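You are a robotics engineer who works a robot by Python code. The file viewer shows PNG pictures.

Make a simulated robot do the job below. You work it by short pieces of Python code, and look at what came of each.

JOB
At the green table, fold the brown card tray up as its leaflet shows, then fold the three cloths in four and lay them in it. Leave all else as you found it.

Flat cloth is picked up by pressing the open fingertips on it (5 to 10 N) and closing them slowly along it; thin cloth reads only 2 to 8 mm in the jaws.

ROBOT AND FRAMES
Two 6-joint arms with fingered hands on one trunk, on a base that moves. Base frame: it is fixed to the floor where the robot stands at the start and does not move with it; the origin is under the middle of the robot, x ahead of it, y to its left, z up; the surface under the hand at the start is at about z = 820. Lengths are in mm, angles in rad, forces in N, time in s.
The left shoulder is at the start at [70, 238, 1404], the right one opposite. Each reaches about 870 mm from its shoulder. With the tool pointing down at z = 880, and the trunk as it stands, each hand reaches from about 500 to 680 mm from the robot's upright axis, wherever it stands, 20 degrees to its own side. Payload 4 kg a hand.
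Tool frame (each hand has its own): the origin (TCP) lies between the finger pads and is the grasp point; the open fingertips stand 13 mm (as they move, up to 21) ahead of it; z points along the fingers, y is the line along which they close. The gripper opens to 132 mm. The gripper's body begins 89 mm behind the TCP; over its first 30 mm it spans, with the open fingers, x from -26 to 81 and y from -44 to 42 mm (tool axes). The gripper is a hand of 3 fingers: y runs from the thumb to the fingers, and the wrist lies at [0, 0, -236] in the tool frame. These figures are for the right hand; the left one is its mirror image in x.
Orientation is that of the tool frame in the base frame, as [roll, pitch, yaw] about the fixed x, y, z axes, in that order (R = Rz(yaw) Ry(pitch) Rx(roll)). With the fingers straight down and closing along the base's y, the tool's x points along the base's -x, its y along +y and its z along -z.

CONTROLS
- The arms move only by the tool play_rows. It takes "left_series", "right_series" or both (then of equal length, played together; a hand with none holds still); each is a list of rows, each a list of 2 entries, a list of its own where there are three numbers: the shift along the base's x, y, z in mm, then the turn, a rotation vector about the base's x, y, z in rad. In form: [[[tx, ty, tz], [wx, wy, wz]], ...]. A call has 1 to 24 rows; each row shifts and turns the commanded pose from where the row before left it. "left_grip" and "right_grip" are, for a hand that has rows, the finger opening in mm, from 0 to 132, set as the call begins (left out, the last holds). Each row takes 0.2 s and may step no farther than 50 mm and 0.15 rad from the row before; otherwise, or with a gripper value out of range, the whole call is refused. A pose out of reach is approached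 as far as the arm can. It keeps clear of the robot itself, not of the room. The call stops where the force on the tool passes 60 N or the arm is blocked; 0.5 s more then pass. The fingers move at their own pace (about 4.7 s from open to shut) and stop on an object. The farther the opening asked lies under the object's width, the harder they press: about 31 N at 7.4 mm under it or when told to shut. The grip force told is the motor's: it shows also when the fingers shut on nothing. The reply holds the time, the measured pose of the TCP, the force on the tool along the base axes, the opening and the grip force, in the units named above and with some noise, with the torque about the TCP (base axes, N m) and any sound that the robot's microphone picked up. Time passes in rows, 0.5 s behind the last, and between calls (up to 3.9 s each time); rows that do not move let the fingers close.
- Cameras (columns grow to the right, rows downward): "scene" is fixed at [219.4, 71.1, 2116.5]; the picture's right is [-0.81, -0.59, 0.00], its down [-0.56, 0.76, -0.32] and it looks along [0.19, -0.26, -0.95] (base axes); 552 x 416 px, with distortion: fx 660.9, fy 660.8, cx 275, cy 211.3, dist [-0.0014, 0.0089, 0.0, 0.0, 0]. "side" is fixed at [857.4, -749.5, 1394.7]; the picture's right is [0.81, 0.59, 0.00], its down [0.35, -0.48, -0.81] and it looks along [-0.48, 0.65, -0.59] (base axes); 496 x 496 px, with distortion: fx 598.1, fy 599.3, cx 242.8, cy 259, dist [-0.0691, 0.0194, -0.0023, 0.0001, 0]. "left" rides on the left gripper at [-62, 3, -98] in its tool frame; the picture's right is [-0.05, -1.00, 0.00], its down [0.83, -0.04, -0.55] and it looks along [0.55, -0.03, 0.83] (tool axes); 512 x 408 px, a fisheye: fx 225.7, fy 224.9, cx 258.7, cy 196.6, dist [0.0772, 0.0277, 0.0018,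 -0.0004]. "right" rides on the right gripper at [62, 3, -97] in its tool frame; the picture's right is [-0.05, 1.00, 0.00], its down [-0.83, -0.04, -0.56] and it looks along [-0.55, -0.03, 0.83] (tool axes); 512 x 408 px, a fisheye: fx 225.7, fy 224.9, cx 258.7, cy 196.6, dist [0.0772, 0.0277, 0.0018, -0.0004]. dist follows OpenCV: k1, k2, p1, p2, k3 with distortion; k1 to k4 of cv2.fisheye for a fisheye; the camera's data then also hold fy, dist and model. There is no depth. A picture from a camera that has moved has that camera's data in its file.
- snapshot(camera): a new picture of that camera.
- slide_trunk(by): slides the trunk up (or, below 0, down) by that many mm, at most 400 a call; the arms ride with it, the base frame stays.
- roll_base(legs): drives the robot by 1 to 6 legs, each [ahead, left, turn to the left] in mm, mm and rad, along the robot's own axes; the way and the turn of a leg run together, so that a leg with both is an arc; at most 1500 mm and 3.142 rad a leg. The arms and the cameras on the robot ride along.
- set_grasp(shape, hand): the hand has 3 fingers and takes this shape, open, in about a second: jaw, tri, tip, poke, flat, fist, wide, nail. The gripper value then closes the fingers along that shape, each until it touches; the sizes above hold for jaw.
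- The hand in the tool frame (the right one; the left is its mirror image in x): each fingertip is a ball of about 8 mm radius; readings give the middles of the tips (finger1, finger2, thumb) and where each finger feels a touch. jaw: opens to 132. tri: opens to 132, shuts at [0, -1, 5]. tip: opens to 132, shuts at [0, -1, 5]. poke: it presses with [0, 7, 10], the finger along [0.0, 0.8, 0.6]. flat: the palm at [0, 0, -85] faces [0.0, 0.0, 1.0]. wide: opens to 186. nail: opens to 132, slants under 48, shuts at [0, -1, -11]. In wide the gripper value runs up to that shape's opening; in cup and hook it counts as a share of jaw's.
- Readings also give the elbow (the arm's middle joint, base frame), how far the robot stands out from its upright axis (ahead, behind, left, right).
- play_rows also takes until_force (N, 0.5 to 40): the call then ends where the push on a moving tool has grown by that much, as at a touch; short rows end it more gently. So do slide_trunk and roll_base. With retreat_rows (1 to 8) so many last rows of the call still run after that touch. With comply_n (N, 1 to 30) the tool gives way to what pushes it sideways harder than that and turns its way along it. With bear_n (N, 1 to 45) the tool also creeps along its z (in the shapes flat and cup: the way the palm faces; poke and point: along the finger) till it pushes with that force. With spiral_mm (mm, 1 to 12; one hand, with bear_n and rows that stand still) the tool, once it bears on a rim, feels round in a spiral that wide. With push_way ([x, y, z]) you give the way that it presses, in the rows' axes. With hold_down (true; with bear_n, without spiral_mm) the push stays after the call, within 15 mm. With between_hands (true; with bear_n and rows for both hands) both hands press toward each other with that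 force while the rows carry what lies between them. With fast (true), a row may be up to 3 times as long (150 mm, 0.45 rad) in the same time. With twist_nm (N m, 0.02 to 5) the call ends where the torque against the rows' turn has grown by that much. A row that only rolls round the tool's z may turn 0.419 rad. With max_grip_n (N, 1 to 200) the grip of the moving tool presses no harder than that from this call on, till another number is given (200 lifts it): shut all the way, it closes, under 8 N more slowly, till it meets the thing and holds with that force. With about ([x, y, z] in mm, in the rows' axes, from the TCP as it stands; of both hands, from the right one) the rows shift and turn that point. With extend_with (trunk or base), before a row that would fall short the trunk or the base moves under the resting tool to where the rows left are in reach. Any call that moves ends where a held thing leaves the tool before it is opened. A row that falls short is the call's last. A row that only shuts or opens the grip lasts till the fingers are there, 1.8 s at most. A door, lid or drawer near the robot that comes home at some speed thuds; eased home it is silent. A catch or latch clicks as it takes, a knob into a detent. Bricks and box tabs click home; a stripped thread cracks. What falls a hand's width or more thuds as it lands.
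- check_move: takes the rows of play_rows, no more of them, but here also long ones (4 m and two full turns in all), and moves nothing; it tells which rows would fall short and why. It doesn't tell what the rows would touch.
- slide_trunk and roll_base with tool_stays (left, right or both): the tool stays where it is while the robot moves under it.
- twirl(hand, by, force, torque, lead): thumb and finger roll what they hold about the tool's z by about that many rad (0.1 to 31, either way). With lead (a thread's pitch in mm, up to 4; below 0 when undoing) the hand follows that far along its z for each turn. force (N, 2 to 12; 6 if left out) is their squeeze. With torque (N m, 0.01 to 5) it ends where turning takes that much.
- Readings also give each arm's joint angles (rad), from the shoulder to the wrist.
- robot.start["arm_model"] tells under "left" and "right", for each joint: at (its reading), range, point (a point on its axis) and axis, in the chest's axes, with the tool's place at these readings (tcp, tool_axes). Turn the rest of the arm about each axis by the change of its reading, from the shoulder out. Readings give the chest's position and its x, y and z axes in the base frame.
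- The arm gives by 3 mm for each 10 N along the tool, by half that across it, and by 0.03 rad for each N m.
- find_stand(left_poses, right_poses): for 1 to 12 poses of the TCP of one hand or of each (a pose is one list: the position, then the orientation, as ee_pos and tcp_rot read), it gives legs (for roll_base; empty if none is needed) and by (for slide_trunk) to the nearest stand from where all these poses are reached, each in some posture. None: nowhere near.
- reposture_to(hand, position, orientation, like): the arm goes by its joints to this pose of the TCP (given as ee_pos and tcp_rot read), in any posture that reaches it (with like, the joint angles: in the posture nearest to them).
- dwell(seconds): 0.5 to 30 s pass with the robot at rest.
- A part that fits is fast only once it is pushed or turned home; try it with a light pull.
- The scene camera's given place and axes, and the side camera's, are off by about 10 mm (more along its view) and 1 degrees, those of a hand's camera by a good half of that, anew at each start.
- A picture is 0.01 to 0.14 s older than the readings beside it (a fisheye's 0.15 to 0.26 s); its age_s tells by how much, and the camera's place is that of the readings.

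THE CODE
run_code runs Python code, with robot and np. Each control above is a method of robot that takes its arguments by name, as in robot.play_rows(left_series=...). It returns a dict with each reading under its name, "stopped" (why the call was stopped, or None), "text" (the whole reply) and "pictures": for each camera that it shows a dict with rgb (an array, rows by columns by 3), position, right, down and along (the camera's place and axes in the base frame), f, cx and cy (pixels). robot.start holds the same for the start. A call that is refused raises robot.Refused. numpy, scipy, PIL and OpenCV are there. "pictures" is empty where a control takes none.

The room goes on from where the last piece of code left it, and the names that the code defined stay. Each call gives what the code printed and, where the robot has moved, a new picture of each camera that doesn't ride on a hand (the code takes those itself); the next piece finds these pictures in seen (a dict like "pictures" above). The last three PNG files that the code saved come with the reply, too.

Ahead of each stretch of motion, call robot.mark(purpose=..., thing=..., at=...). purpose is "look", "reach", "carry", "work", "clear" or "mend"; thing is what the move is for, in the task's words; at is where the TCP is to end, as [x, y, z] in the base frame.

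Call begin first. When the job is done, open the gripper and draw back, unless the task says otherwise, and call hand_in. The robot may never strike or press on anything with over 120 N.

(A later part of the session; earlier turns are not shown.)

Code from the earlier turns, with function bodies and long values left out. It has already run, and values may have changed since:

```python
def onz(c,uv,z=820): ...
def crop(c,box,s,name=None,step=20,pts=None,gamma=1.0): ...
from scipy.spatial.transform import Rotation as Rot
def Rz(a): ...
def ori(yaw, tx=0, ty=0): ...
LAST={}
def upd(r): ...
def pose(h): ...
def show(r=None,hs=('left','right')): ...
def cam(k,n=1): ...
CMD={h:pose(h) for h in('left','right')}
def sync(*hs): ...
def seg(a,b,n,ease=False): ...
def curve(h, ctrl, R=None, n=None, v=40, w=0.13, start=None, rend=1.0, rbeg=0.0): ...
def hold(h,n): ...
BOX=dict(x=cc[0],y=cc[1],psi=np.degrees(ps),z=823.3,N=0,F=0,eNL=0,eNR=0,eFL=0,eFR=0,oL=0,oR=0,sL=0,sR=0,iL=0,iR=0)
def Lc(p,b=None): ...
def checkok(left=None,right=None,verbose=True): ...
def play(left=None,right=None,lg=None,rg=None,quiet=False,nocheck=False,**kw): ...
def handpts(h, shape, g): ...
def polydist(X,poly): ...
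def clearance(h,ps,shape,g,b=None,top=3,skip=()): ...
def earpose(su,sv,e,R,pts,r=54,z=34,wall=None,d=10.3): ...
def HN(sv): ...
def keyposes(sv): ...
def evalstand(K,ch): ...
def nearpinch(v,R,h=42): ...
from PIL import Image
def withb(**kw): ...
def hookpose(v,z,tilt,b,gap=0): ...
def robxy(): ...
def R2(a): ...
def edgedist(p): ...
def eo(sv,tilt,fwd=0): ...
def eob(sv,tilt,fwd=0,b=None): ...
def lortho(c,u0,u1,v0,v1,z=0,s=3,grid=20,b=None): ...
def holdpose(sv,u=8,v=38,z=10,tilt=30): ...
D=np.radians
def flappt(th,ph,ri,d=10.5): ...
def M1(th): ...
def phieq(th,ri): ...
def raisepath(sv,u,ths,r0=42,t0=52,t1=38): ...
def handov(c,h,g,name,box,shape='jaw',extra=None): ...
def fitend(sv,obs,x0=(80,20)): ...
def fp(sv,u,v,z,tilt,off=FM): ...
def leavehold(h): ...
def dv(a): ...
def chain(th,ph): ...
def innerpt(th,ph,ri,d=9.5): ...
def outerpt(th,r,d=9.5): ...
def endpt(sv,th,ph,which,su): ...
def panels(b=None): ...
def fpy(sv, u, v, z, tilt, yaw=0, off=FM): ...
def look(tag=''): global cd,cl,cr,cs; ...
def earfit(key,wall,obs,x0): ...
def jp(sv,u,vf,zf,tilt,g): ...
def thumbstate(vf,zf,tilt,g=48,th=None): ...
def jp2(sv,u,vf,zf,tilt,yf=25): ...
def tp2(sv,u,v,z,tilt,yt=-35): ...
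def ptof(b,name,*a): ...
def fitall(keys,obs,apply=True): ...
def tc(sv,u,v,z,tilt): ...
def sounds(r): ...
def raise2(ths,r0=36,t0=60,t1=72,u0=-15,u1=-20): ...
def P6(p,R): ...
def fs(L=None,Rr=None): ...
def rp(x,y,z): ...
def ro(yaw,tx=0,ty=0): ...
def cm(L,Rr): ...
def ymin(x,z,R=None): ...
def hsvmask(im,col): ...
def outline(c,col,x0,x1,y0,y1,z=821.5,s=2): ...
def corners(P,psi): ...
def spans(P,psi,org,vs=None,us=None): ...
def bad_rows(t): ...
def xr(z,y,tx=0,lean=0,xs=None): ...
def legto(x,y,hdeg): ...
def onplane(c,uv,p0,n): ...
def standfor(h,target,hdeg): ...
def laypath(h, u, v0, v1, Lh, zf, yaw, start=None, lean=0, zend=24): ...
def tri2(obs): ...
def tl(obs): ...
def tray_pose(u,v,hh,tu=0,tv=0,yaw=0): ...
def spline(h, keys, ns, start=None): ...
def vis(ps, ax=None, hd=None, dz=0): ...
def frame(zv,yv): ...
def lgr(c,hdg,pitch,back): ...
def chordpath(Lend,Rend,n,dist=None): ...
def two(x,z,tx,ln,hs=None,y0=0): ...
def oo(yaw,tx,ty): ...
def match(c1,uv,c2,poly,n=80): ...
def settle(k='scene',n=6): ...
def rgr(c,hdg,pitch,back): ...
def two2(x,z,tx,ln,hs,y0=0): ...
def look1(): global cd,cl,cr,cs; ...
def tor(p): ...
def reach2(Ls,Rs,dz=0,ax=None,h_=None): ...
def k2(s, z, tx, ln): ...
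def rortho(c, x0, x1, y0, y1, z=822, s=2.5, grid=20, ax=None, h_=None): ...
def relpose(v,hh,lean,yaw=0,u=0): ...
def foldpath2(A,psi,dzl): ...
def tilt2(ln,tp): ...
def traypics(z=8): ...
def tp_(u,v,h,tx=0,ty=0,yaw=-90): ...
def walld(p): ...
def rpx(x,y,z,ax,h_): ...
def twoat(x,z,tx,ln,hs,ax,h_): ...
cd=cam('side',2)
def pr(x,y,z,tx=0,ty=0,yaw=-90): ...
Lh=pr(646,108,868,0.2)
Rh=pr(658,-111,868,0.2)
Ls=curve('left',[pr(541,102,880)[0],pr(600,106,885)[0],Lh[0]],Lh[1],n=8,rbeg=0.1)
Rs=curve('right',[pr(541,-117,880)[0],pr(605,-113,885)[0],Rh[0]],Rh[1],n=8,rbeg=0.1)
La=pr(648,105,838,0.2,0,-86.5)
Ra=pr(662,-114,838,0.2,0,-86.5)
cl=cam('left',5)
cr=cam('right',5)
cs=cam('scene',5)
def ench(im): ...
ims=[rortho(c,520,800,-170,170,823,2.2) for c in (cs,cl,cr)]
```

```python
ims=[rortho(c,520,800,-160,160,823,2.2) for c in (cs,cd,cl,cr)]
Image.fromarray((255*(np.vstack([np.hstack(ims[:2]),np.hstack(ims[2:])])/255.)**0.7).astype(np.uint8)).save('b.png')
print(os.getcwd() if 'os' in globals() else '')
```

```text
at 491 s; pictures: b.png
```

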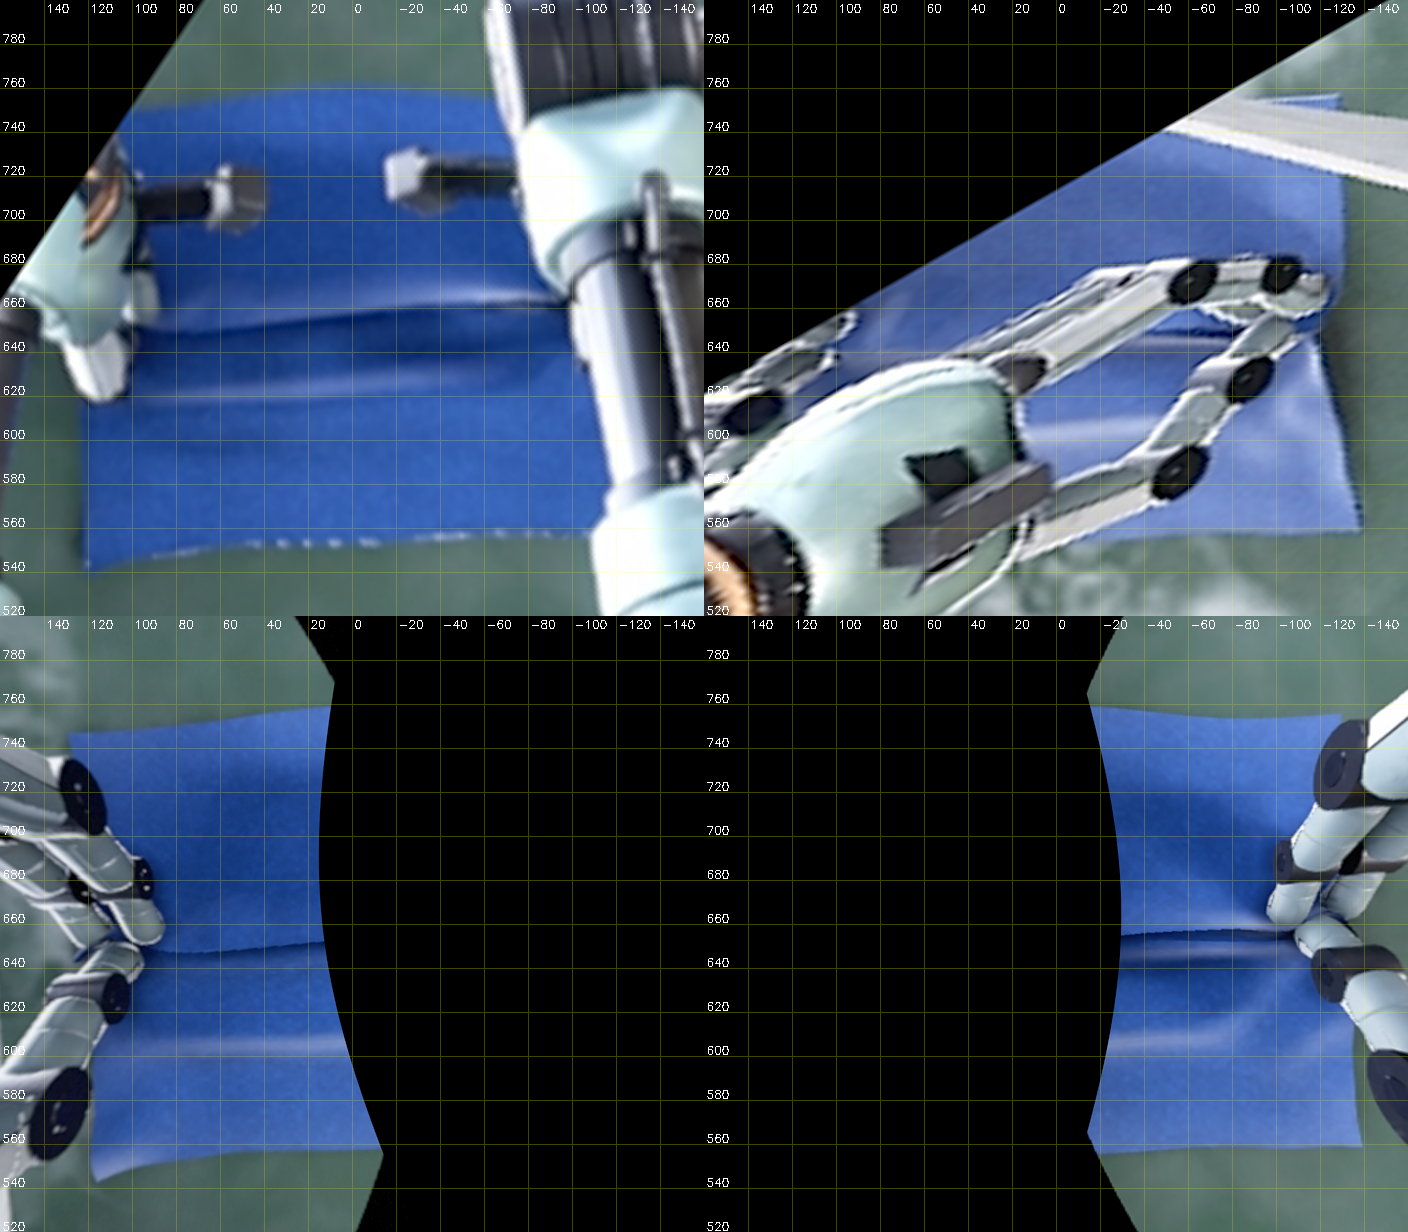

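```python
print([round(edgedist(rp(x,y,0))) for x,y in [(543,118),(559,-138)]])
yb=Lc(onz(cl,[(0,0)],0)[0]) if False else None
robot.mark(purpose='carry',thing='blue cloth',at=[float(v) for v in pose('right')[0]+np.array([-247,40,3])])
a,b=pose('left'),pose('right')
Lq=(np.r_[a[0][:2],839.0],CMD['left'][1]); Rq=(np.r_[b[0][:2],839.0],CMD['right'][1])
r=play([Lq],[Rq])
r=upd(robot.roll_base(legs=[[-243,-14,0]])); sync(); show(r); print(LAST['robot x, y, heading'])
look1()
ims=[rortho(c,500,800,-160,160,822,2.2) for c in (cs,cd,cl,cr)]
Image.fromarray((255*(np.vstack([np.hstack(ims[:2]),np.hstack(ims[2:])])/255.)**0.7).astype(np.uint8)).save('b.png')
print(tor(pose('left')[0]),tor(pose('right')[0]))
```

```text
[246, 247]
t 492.1 stopped: None
  left [719.3 184.8 837.5] [ 3.136 -0.002  1.41 ] F [ 0.  -1.2  0.4] T [0.01 0.01 0.01] gap 0.0 15.3
  right [685.7 -30.8 836.7] [3.142 0.    1.412] F [0.1 0.9 0.7] T [ 0.   -0.02  0.  ] gap 0.0 14.6
  > left joints allow a turn about the tool's z of: [3.142, -2.618]
  > right joints allow a turn about the tool's z of: [2.793, -3.142]
t 494.5 stopped: None
  left [473.2 224.6 837.3] [ 3.138 -0.002  1.41 ] F [-0.5 -1.   0.9] T [ 0.02 -0.04  0.01] gap 0.0 15.2
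  right [440.1   9.2 836.4] [3.142 0.    1.412] F [-0.4  0.8  0.8] T [ 0.   -0.05 -0.01] gap 0.0 14.9
[-178.0, 259.4, -0.214]
[643.7 104.3 837.3] [ 657.1 -113.2  836.4]
at 495 s; pictures: scene, side, b.png
```

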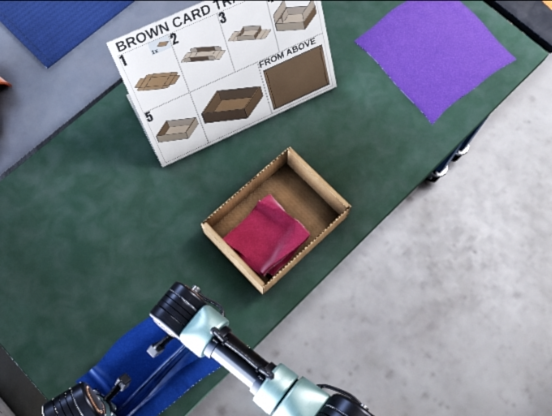

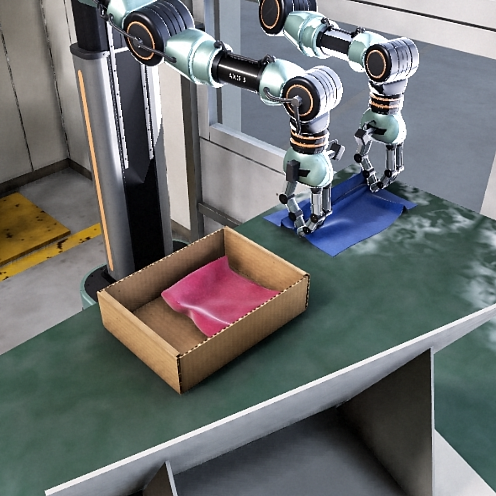

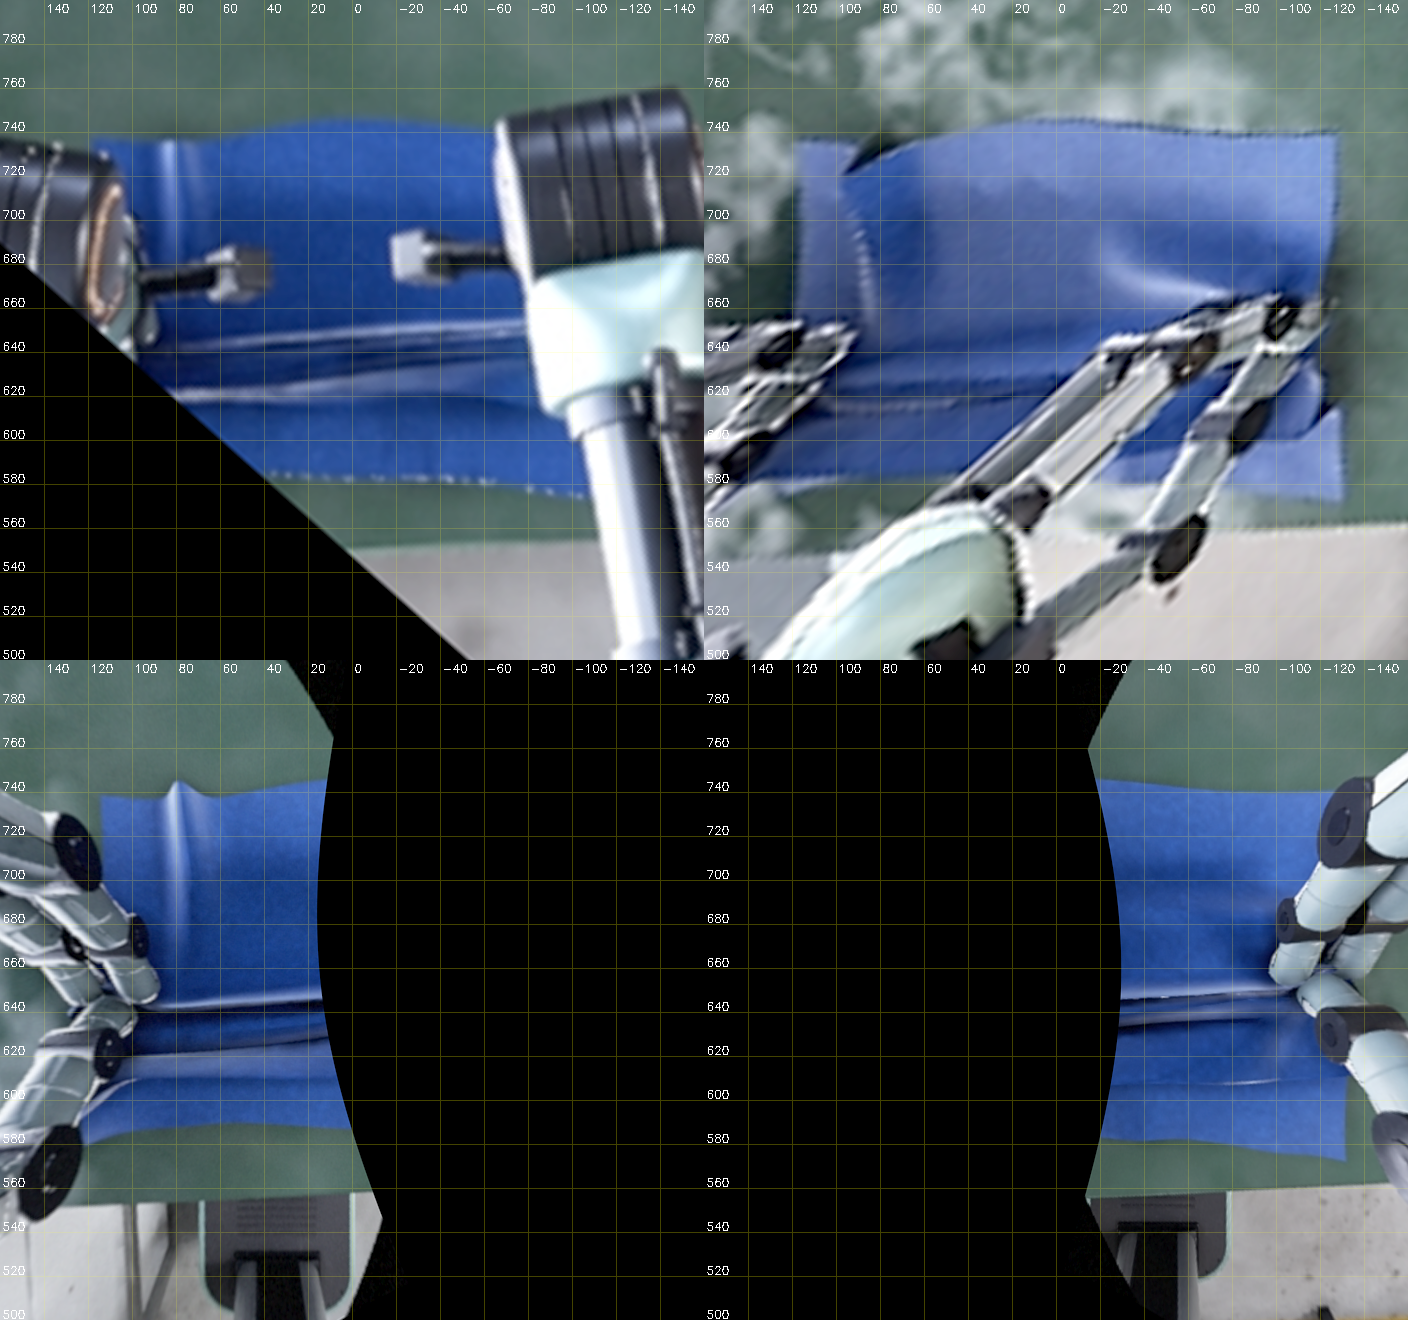

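```python
Lq=pr(585,104,841,0,-10,-84); Rq=pr(617,-111,840,0,6,-84)
r=play(seg(CMD['left'],Lq,4),seg(CMD['right'],Rq,4))
look()
ims=[rortho(c,480,740,-160,160,821,2.2) for c in (cs,cd,cl,cr)]
Image.fromarray((255*(np.vstack([np.hstack(ims[:2]),np.hstack(ims[2:])])/255.)**0.7).astype(np.uint8)).save('b.png')
Image.fromarray(crop(cd,(235,150,425,270),6,step=10,gamma=0.8)).save('a.png')
```

```text
t 496.5 stopped: None
  left [414.7 236.8 841.5] [-3.124  0.173  1.459] F [ 0.1 -0.6  0.2] T [ 0.07  0.02 -0.01] gap 0.0 15.2
  right [400.7  20.8 841.2] [ 3.129 -0.103  1.463] F [-0.2  0.1  0.3] T [ 0.   -0.04  0.  ] gap 0.0 15.5
  > left joints allow a turn about the tool's z of: [3.142, -2.793]
  > right joints allow a turn about the tool's z of: [2.967, -2.967]
at 497 s; pictures: scene, side, b.png, a.png
```

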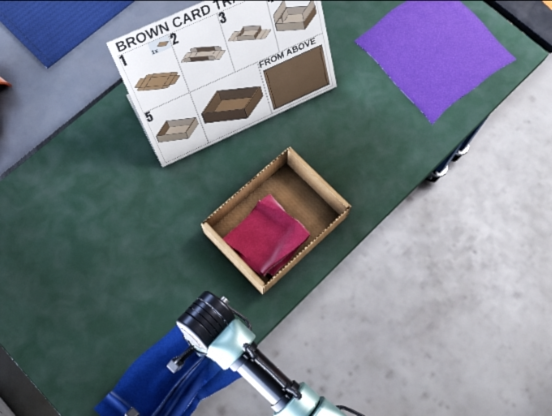

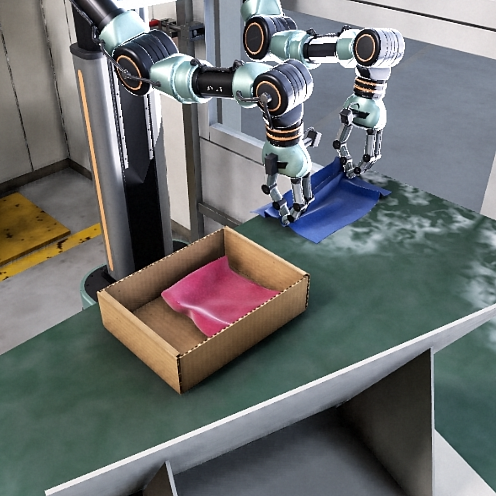

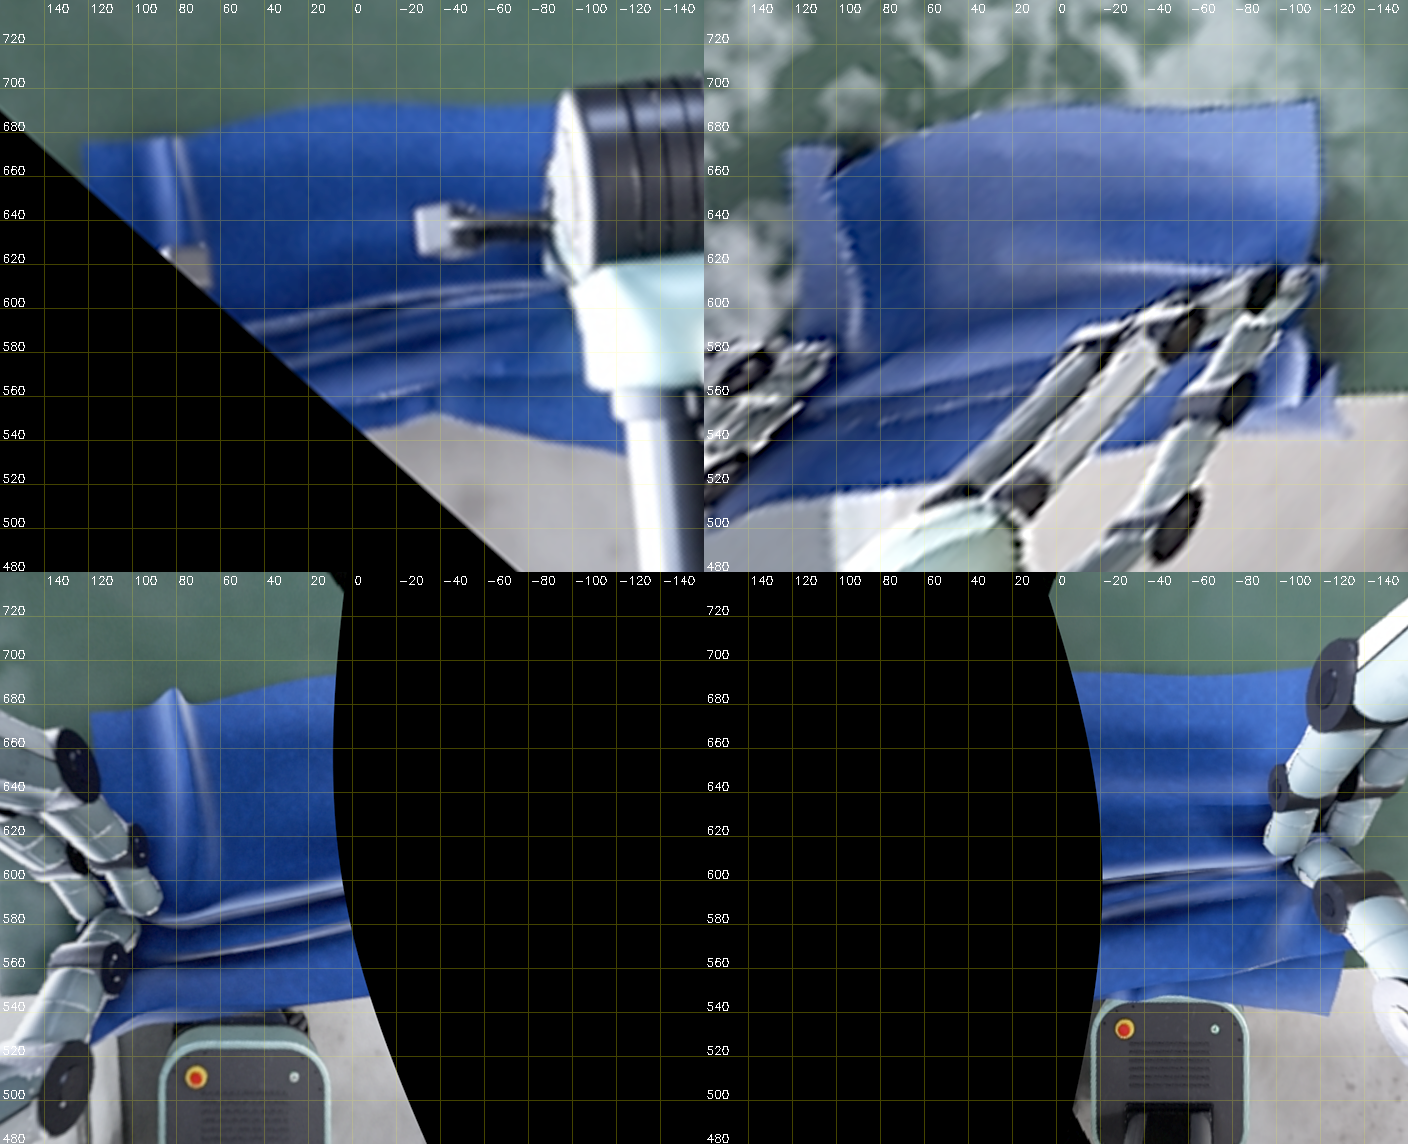

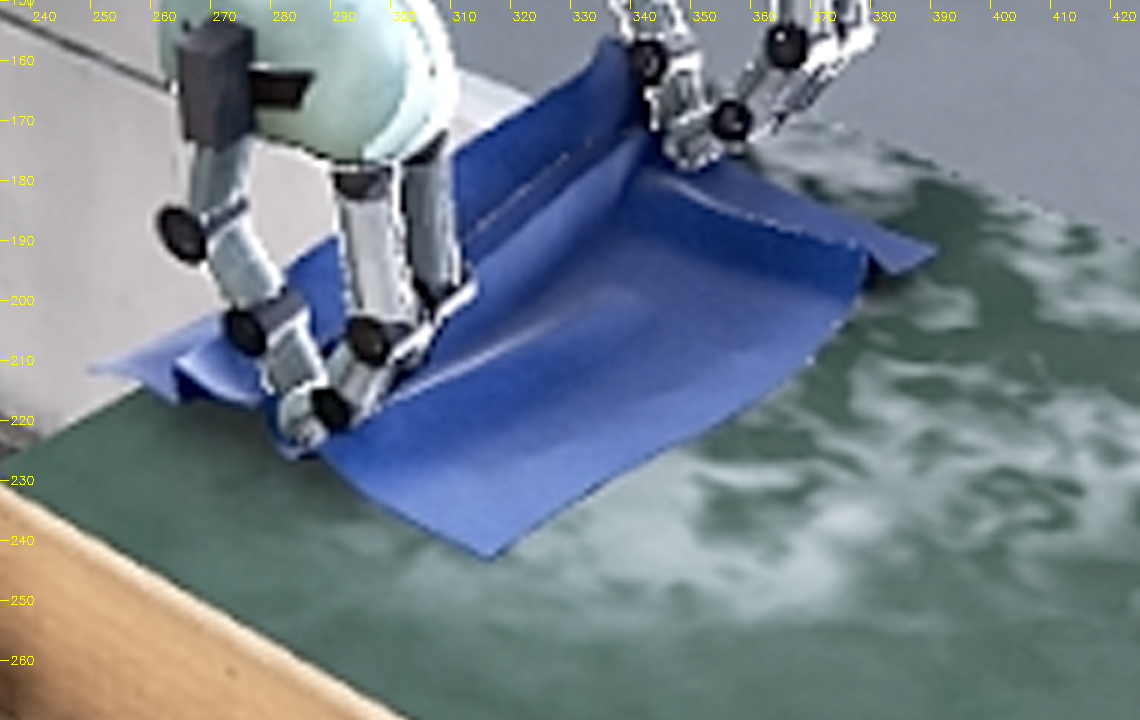

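```python
def hor(h,x,y,z,inw,pit,ax=None,h_=None):
    ax=robxy()[0] if ax is None else ax; h_=robxy()[1] if h_ is None else h_
    s=-1 if h=='left' else 1
    zt=np.array([np.cos(D(pit))*np.cos(D(inw)),s*np.cos(D(pit))*np.sin(D(inw)),-np.sin(D(pit))])
    yt=np.array([np.sin(D(pit))*np.cos(D(inw)),s*np.sin(D(pit))*np.sin(D(inw)),np.cos(D(pit))])
    R=np.stack([np.cross(yt,zt),yt,zt],1)
    return (rpx(x,y,z,ax,h_),Rz(h_)@R)
print(np.round(hor('left',0,0,0,0,90)[1]-ro(-90),3))
for dz in (0,-60,60):
  for inw in (20,30,40):
    for pit in (5,20):
        Ls=[hor('left',560,104,890,inw,70),hor('left',520,115,885,inw,45),hor('left',475,125,850,inw,pit+8),hor('left',475,125,828,inw,pit),hor('left',528,106,824,inw,pit)]
        Rs=[hor('right',590,-111,890,inw,70),hor('right',540,-120,885,inw,45),hor('right',490,-130,850,inw,pit+8),hor('right',490,-130,826,inw,pit),hor('right',543,-110,822,inw,pit)]
        print(dz,inw,pit,reach2(Ls,Rs,dz))
```

```text
[[ 0.  0.  0.]
 [ 0. -0. -0.]
 [ 0.  0.  0.]]
0 20 5 {'left': ([1, 2, 3, 4, 5], "the arm would meet the robot's body"), 'right': ([1, 2, 3, 4, 5], "the arm would meet the robot's body")}
0 20 20 {'left': ([1, 2, 3, 4, 5], "the arm would meet the robot's body"), 'right': ([1, 2, 3, 4, 5], "the arm would meet the robot's body")}
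0 30 5 {'left': ([1, 2, 3, 4, 5], "the arm would meet the robot's body"), 'right': ([1, 2, 3, 4, 5], "the arm would meet the robot's body")}
0 30 20 {'left': ([1, 2, 3, 4, 5], "the arm would meet the robot's body"), 'right': ([1, 2, 3, 4, 5], "the arm would meet the robot's body")}
0 40 5 {'left': ([1, 2, 3, 4, 5], "the arm would meet the robot's body"), 'right': ([1, 2, 3, 4, 5], "the arm would meet the robot's body")}
0 40 20 {'left': ([1, 2, 3, 4, 5], "the arm would meet the robot's body"), 'right': ([1, 2, 3, 4, 5], "the arm would meet the robot's body")}
-60 20 5 {'left': ([1, 2, 3, 4, 5], "the arm would meet the robot's body"), 'right': ([1, 2, 3, 4, 5], "the arm would meet the robot's body")}
-60 20 20 {'left': ([1, 2, 3, 4, 5], "the arm would meet the robot's body"), 'right': ([1, 2, 3, 4, 5], "the arm would meet the robot's body")}
-60 30 5 {'left': ([1, 2, 3, 4, 5], "the arm would meet the robot's body"), 'right': ([1, 2, 3, 4, 5], "the arm would meet the robot's body")}
-60 30 20 {'left': ([1, 2, 3, 4, 5], "the arm would meet the robot's body"), 'right': ([1, 2, 3, 4, 5], "the arm would meet the robot's body")}
-60 40 5 {'left': ([1, 2, 3, 4, 5], "the arm would meet the robot's body"), 'right': ([], '')}
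-60 40 20 {'left': ([1, 2, 3, 4, 5], "the arm would meet the robot's body"), 'right': ([], '')}
60 20 5 {'left': ([1, 2, 3, 4, 5], "the arm would meet the robot's body"), 'right': ([1, 2, 3, 4, 5], "the arm would meet the robot's body")}
60 20 20 {'left': ([1, 2, 3, 4, 5], "the arm would meet the robot's body"), 'right': ([1, 2, 3, 4, 5], "the arm would meet the robot's body")}
60 30 5 {'left': ([1, 2, 3, 4, 5], "the arm would meet the robot's body"), 'right': ([1, 2, 3, 4, 5], "the arm would meet the robot's body")}
60 30 20 {'left': ([1, 2, 3, 4, 5], "the arm would meet the robot's body"), 'right': ([1, 2, 3, 4, 5], "the arm would meet the robot's body")}
60 40 5 {'left': ([1, 2, 3, 4, 5], "the arm would meet the robot's body"), 'right': ([1, 2, 3, 4, 5], "the arm would meet the robot's body")}
60 40 20 {'left': ([1, 2, 3, 4, 5], "the arm would meet the robot's body"), 'right': ([1, 2, 3, 4, 5], "the arm would meet the robot's body")}
at 497 s; pictures: scene, side
```

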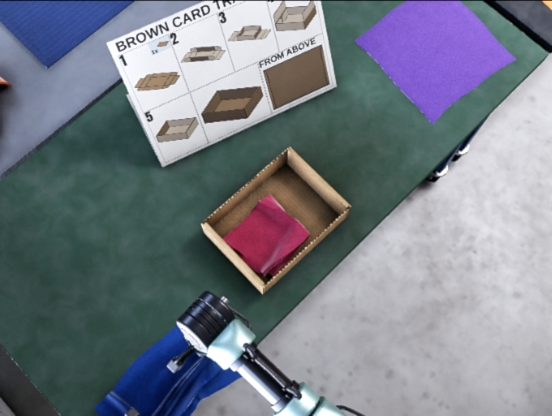

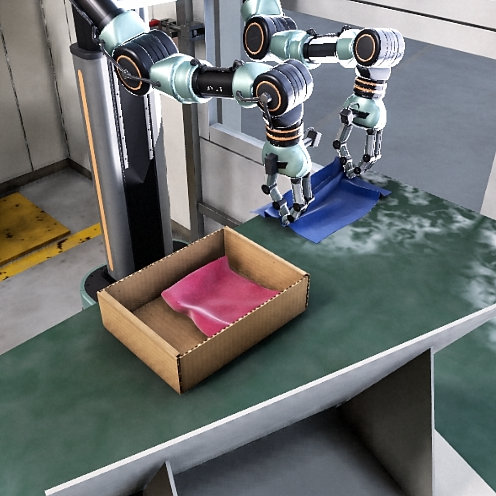

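```python
def hp(h,x,y,z,ln,fw_,ax=None,h_=None,yaw=0):
    # fw_: 0 = pointing down, 90 = pointing ahead; ln: inward lean
    ax=robxy()[0] if ax is None else ax; h_=robxy()[1] if h_ is None else h_
    s=-1 if h=='left' else 1
    R=Rz(D(yaw))@Rot.from_rotvec([0,-D(fw_),0]).as_matrix()@ori(-90,0,s*ln)
    return (rpx(x,y,z,ax,h_),Rz(h_)@R)
print(hp('left',0,0,0,20,90)[1].round(2))
for dz in (0,-60,60):
  for ln in (20,27,35):
    for f in (85,70):
        Ls=[hp('left',580,112,885,ln,10),hp('left',560,118,890,ln,25),hp('left',520,122,885,ln,45),hp('left',475,125,850,ln,f-8),hp('left',475,125,828,ln,f),hp('left',528,106,824,ln,f)]
        Rs=[hp('right',605,-115,885,ln,10),hp('right',580,-122,890,ln,25),hp('right',540,-128,885,ln,45),hp('right',490,-130,850,ln,f-8),hp('right',490,-130,826,ln,f),hp('right',543,-110,822,ln,f)]
        print(dz,ln,f,reach2(Ls,Rs,dz))
```

```text
[[ 0.53  0.    0.85]
 [ 0.85  0.   -0.53]
 [-0.    1.   -0.  ]]
0 20 85 {'left': ([3, 4, 5, 6], "the arm would meet the robot's body"), 'right': ([], '')}
0 20 70 {'left': ([3, 4, 5, 6], "the arm would meet the robot's body"), 'right': ([], '')}
0 27 85 {'left': ([], ''), 'right': ([], '')}
0 27 70 {'left': ([], ''), 'right': ([], '')}
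0 35 85 {'left': ([], ''), 'right': ([], '')}
0 35 70 {'left': ([], ''), 'right': ([], '')}
-60 20 85 {'left': ([3, 4, 5, 6], "the arm would meet the robot's body"), 'right': ([4, 5, 6], "the arm would meet the robot's body")}
-60 20 70 {'left': ([3, 4, 5, 6], "the arm would meet the robot's body"), 'right': ([4, 5, 6], "the arm would meet the robot's body")}
-60 27 85 {'left': ([], ''), 'right': ([], '')}
-60 27 70 {'left': ([], ''), 'right': ([], '')}
-60 35 85 {'left': ([], ''), 'right': ([], '')}
-60 35 70 {'left': ([], ''), 'right': ([], '')}
60 20 85 {'left': ([], ''), 'right': ([], '')}
60 20 70 {'left': ([], ''), 'right': ([], '')}
60 27 85 {'left': ([], ''), 'right': ([], '')}
60 27 70 {'left': ([], ''), 'right': ([], '')}
60 35 85 {'left': ([], ''), 'right': ([], '')}
60 35 70 {'left': ([], ''), 'right': ([], '')}
at 497 s; pictures: scene, side
```

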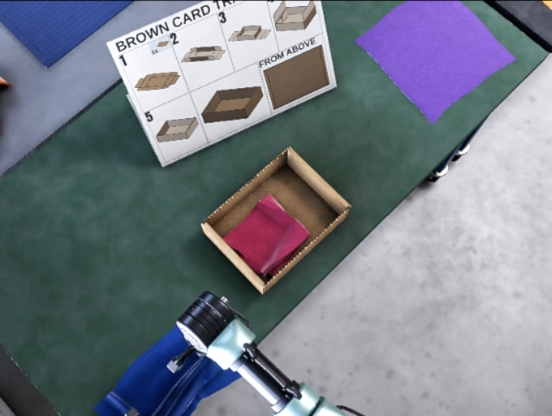

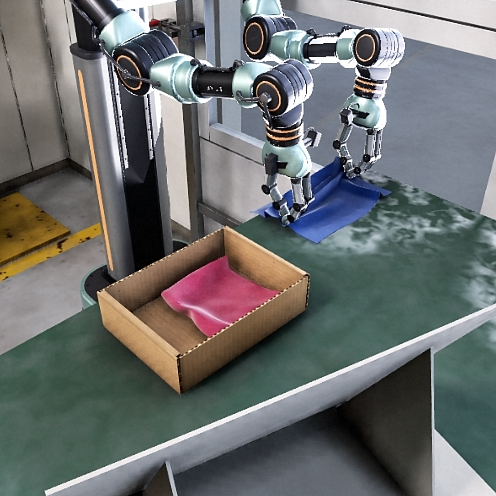

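```python
L1=seg(CMD['left'],pr(576,104,843,0,-11,-84),1); R1=seg(CMD['right'],pr(606,-111,842,0,7,-84),1)
r=play(L1,R1,quiet=True)
L1=seg(CMD['left'],pr(574,105,850,0,-13,-85),3); R1=seg(CMD['right'],pr(604,-112,849,0,9,-85),3)
Lk=[hp('left',568,116,892,22,8),hp('left',525,124,893,27,40),hp('left',480,129,862,27,68),hp('left',468,131,834,27,80)]
Rk=[hp('right',595,-118,892,20,8),hp('right',545,-128,893,26,40),hp('right',495,-133,860,27,68),hp('right',482,-135,828,27,80)]
Ls=L1+spline('left',Lk,[3,5,4,2],start=L1[-1]); Rs=R1+spline('right',Rk,[3,5,4,2],start=R1[-1])
print([clearance('right',p,'jaw',36,BOX,1,skip=())[0] for p in Rs[::3]])
def tabclear(h,ps,g):
    Pn,Rr_,nm=handpts(h,'jaw',g); X=ps[0]+Pn@ps[1].T
    e=np.array([edgedist(x) for x in X]); d=np.where(e>0,X[:,2]-820,np.hypot(e,np.clip(X[:,2]-820,0,None)+np.clip(785-X[:,2],0,None)))-Rr_
    return round(float(d.min()),1),nm[d.argmin()]
print([tabclear('left',p,36) for p in Ls[3::2]]); print([tabclear('right',p,36) for p in Rs[3::2]])
print(checkok(Ls,Rs))
```

```text
[(10.1, 'table', 'f2d0'), (27.3, 'table', 'thd0'), (56.8, 'table', 'thd0'), (49.3, 'table', 'thd0'), (26.6, 'table', 'thm0'), (-20.5, 'table', 'thp0')]
[(27.1, 'f2d0'), (55.8, 'thd0'), (56.2, 'thd0'), (55.2, 'thd0'), (55.3, 'thd0'), (59.0, 'thd0'), (63.5, 'f2d0')]
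[(27.3, 'thd0'), (55.7, 'thd0'), (55.7, 'thd0'), (52.3, 'thd0'), (51.6, 'thd0'), (56.3, 'thd0'), (61.3, 'f2d0')]
True
at 498 s; pictures: scene, side
```

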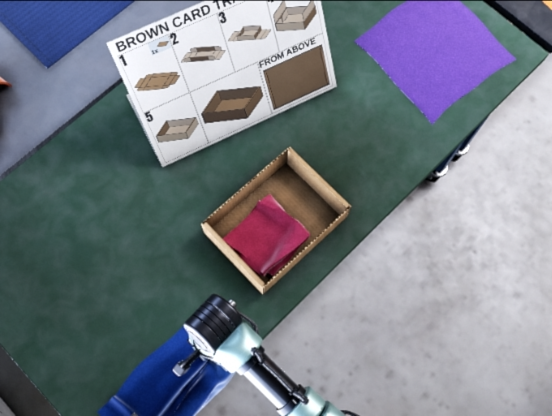

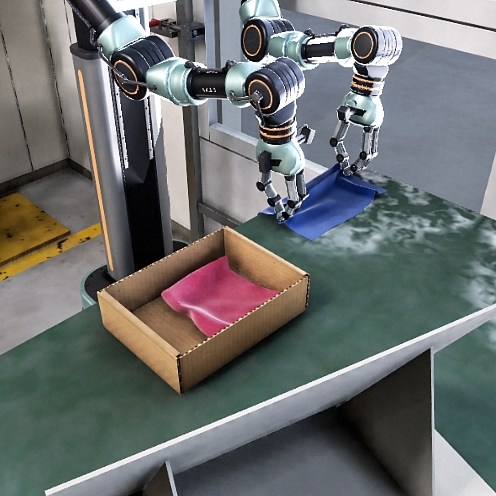

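```python
robot.mark(purpose='reach',thing='blue cloth',at=[float(v) for v in rp(540,-112,822)])
r=play(Ls,Rs,lg=36,rg=36)
print(LAST['left_elbow'],walld(LAST['left_elbow']))
look()
Image.fromarray(np.hstack([crop(cl,(130,20,400,290),2.9,gamma=0.65),crop(cr,(130,20,400,290),2.9,gamma=0.8)])).save('a.png')
Image.fromarray(crop(cd,(215,130,405,260),6,step=10,gamma=0.8)).save('b.png')
Image.fromarray(crop(cs,(80,310,270,416),6,step=10,gamma=0.7)).save('c.png')
```

```text
t 502.8 stopped: None
  left [307.1 287.6 834.7] [1.726 0.079 0.888] F [-0.3 -0.4 -0.4] T [-0.06 -0.04  0.07] gap 37.0 0.0
  right [263.2  25.6 829.3] [ 1.724 -0.082  1.819] F [-1.4 -0.4 -0.3] T [ 0.02 -0.07  0.  ] gap 35.8 0.0
  > left joints allow a turn about the tool's z of: [1.396, -4.538]
  > right joints allow a turn about the tool's z of: [4.538, -1.396]
[-170.0, 503.0, 960.0] 145.909
at 503 s; pictures: scene, side, a.png, b.png, c.png
```

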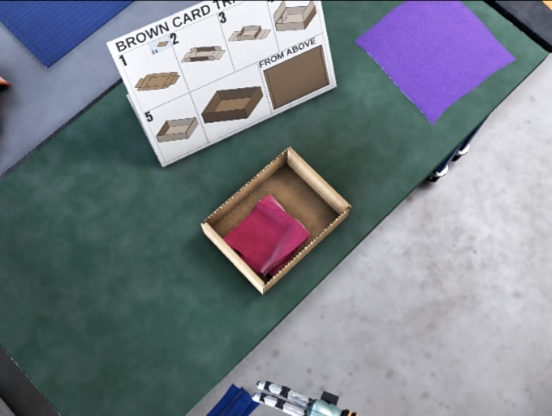

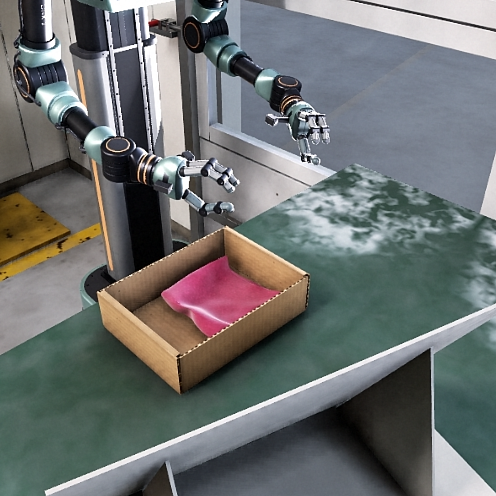

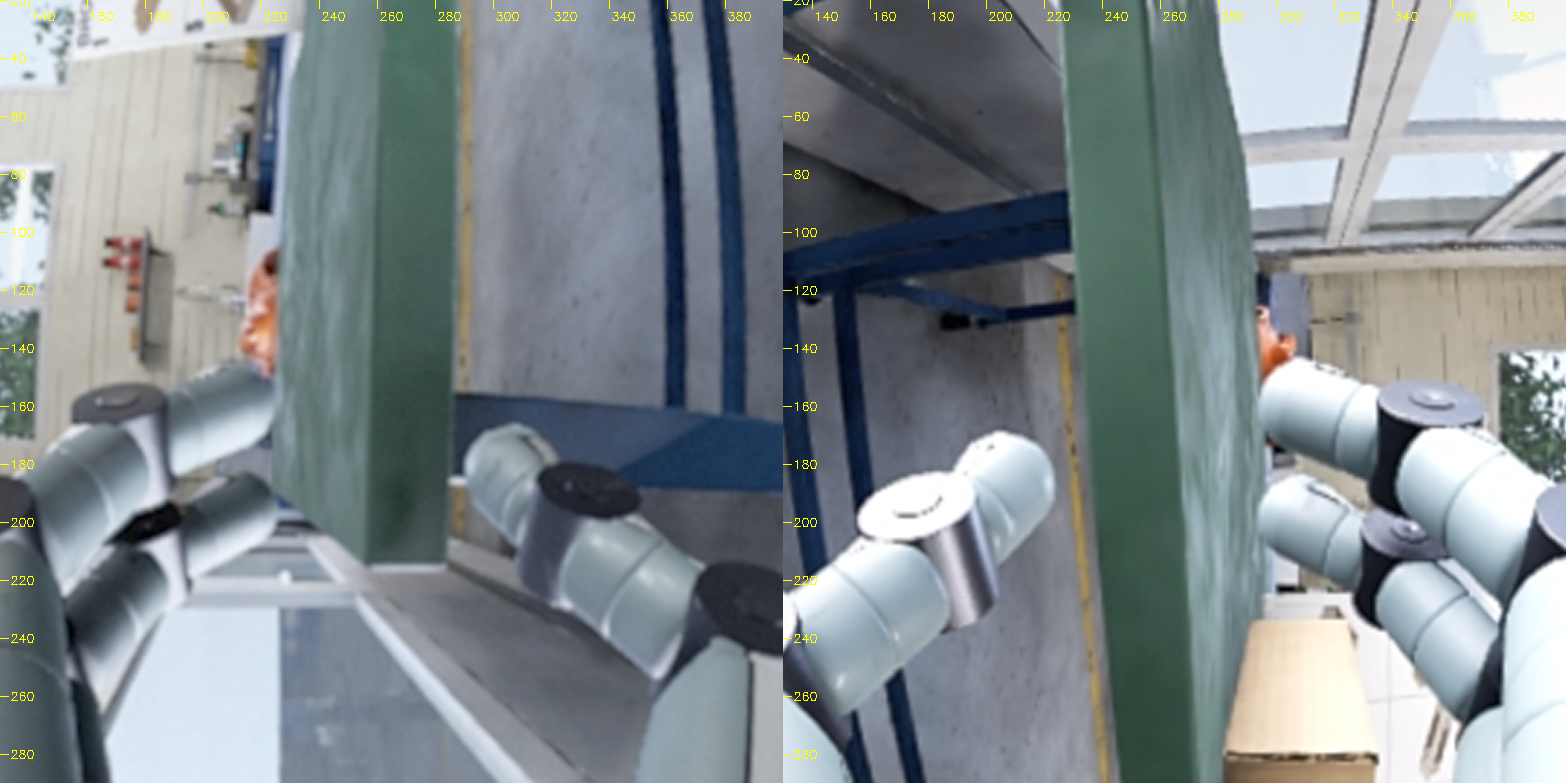

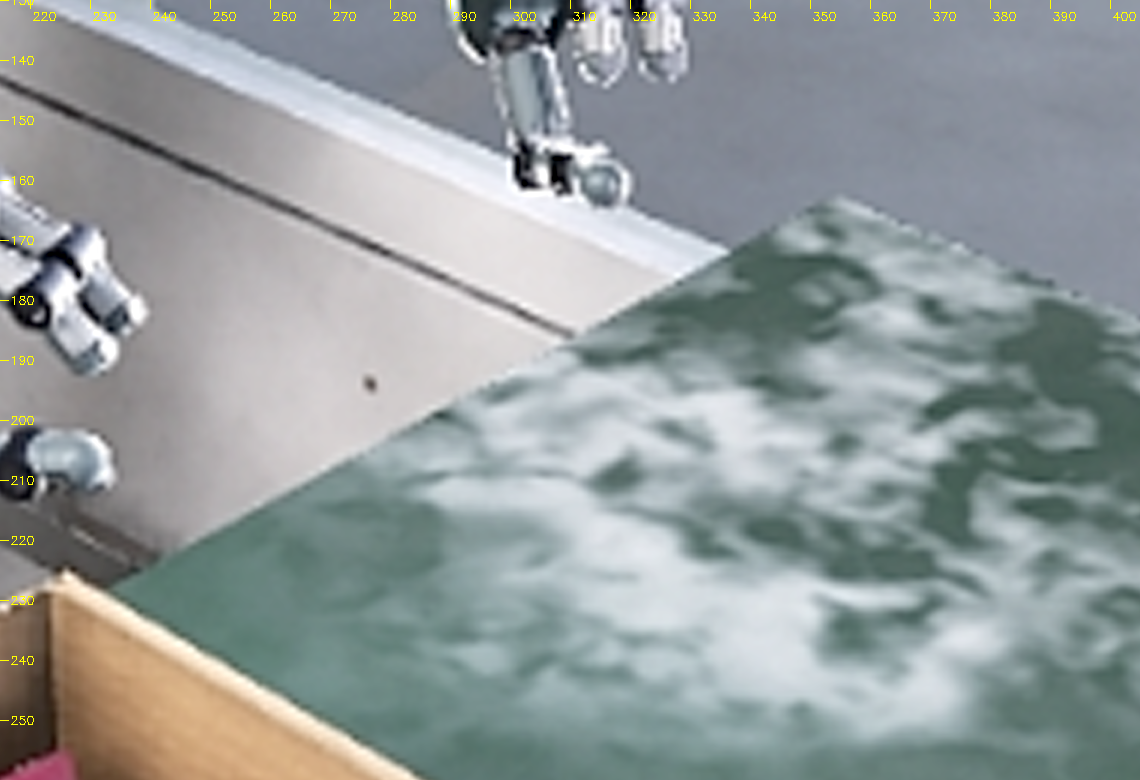

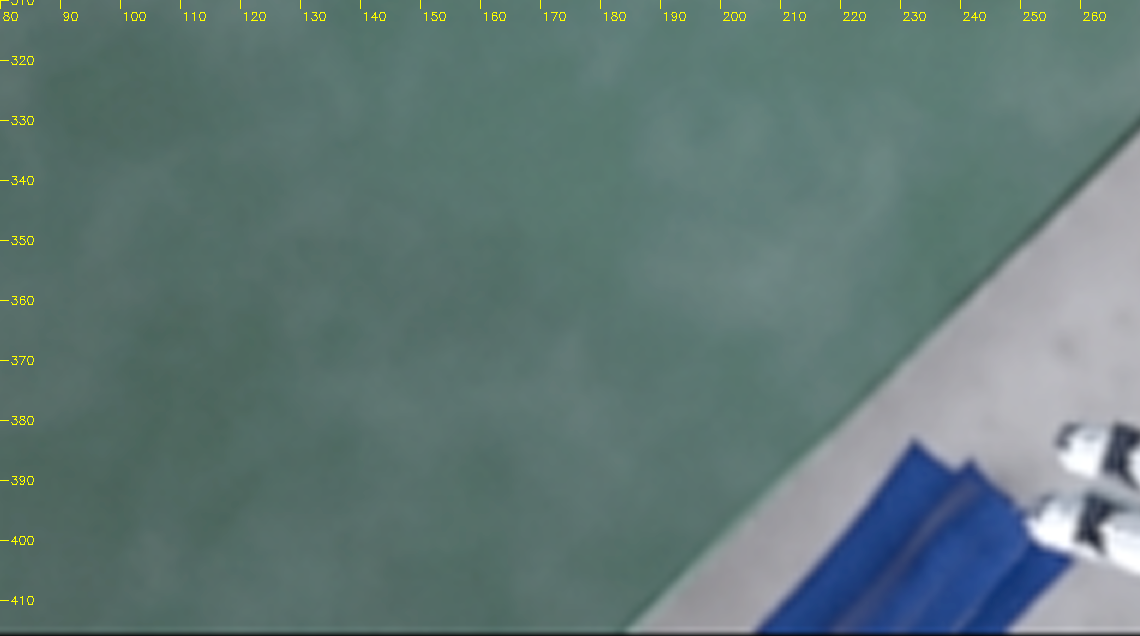

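```python
print(r['text'][-600:])
Image.fromarray(np.hstack([crop(cl,(0,0,512,408),1.6,step=40,gamma=0.7),crop(cr,(0,0,512,408),1.6,step=40,gamma=0.7)])).save('a.png')
for uv in [(232,383),(242,386),(259,403),(206,415),(248,415)]:
    p=onz(cs,[uv],3)[0]; print(uv,p.round(0),tor(p),round(edgedist(p)))
ims=[rortho(c,200,900,-350,350,3,1.0,50) for c in (cs,cl,cr)]
Image.fromarray((255*(np.hstack(ims)/255.)**0.7).astype(np.uint8)[:,:]).save('b.png')
print(LAST['trunk travel left (down, up)'],LAST['stands out'])
```

```text
_force: 0.0
right_shape: jaw
right_fingertips: [[12.2, 25.6, 4.8], [-12.3, 25.6, 5.2], [-0.3, -27.4, 4.2]]
right_joint angles: [-0.398, 0.014, 0.0, 1.777, 1.63, -0.468, -1.616]
right_elbow: [-260.0, 31.0, 956.0]
left joints allow a turn about the tool's z of: [1.396, -4.538]
right joints allow a turn about the tool's z of: [4.538, -1.396]
trunk travel left (down, up): [-708.0, 232.0]
robot x, y, heading: [-178.1, 259.5, -0.214]
stands out: [510.0, 270.0, 290.0, 290.0]
chest position: [-181.0, 261.4, 1262.3]
chest axes: [[0.9766, -0.2151, -0.0008], [0.2151, 0.9766, 0.0], [0.0007, -0.0002, 1.0]]
(232, 383) [389.  28.   3.] [ 603.7 -105.9    3. ] 50
(242, 386) [359.  17.   3.] [ 576.2 -123.2    3. ] 21
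(259, 403) [286.  26.   3.] [ 502.9 -129.2    3. ] -52
(206, 415) [396. 150.   3.] [584.3  15.4   3. ] 37
(248, 415) [292.  75.   3.] [498.7 -80.7   3. ] -54
[-708.0, 232.0] [510.0, 270.0, 290.0, 290.0]
at 503 s; pictures: a.png
```

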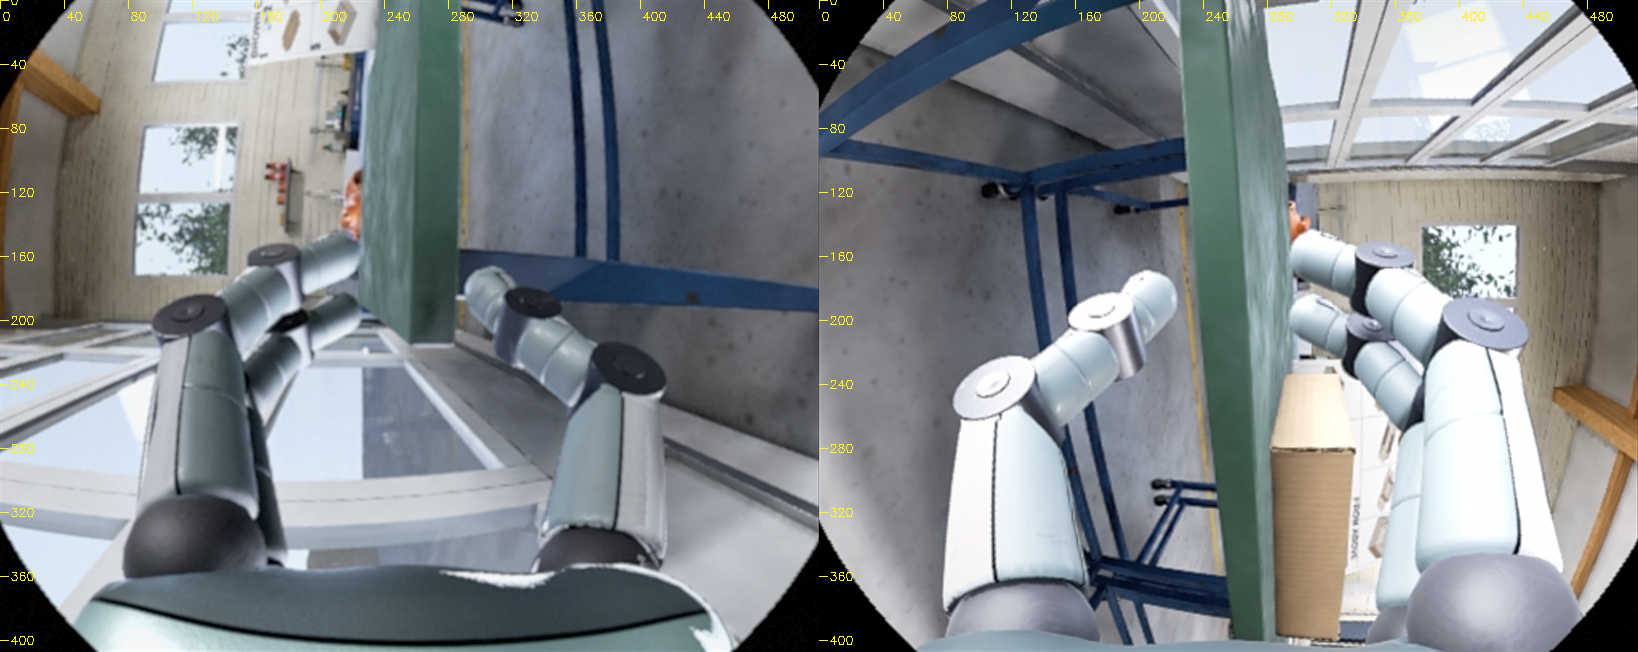

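```python
for nm,uv,z in [('line end',(122,217),0),('pallet corner',(70,231),60),('pallet corner2',(25,195),60),('wall foot',(180,240),0),('wall foot2',(140,207),0)]:
    p=onz(cd,[uv],z)[0]; print(nm,p.round(0),tor(p),round(walld(p)))
Gf=rp(548,-100,0)[:2]; print(Gf)
xy,hd=robxy(); AXf=xy+R2(hd)@np.array([-60,0]); HDf=hd+D(9); print(AXf,np.degrees(HDf),edgedist(AXf))
gr=R2(-HDf)@(Gf-AXf); print(gr)
Rf=Rz(hd)@ori(-90)
# equivalent poses at the present trunk height: floor poses raised by the trunk's travel
for dz in (-680,-695):
    ps=[(rpx(510,-215,830+dz,AXf,HDf),Rf),(np.r_[Gf,100],Rf),(np.r_[Gf,50],Rf),(np.r_[Gf,8],Rf),(np.r_[Gf,90],Rf),(rpx(510,-215,150,AXf,HDf),Rf)]
    mid=[hp('right',490,-170,850,22,55),hp('right',500,-200,845,12,28)]
    print(dz,bad_rows(cm(None,mid+[vis(p,AXf,HDf,dz) for p in ps])))
print(robot.find_stand(right_poses=[[float(Gf[0]),float(Gf[1]),10.,3.1416,0,float(hd+np.pi/2)]])['text'][:400])
```

```text
line end [-880.  732.    0.] [-786.5  313.1    0. ] 34
pallet corner [-903.  468.   60.] [-752.6   49.4   60. ] 299
pallet corner2 [-1300.   544.    60.] [-1156.5    40.1    60. ] 287
wall foot [-554.  746.    0.] [-470.2  395.8    0. ] -32
wall foot2 [-874.  840.    0.] [-803.8  419.8    0. ] -74
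[336.163  45.402]
[-236.731  272.242] -3.261296815799617 -607.5216028850587
[ 584.871 -193.881]
-680 {'left': ([], ''), 'right': ([], '')}
-695 {'left': ([], ''), 'right': ([], '')}
legs: [[0.0, 0.0, 0.524]]
by: -700.0
at 503 s; pictures: scene, side
```

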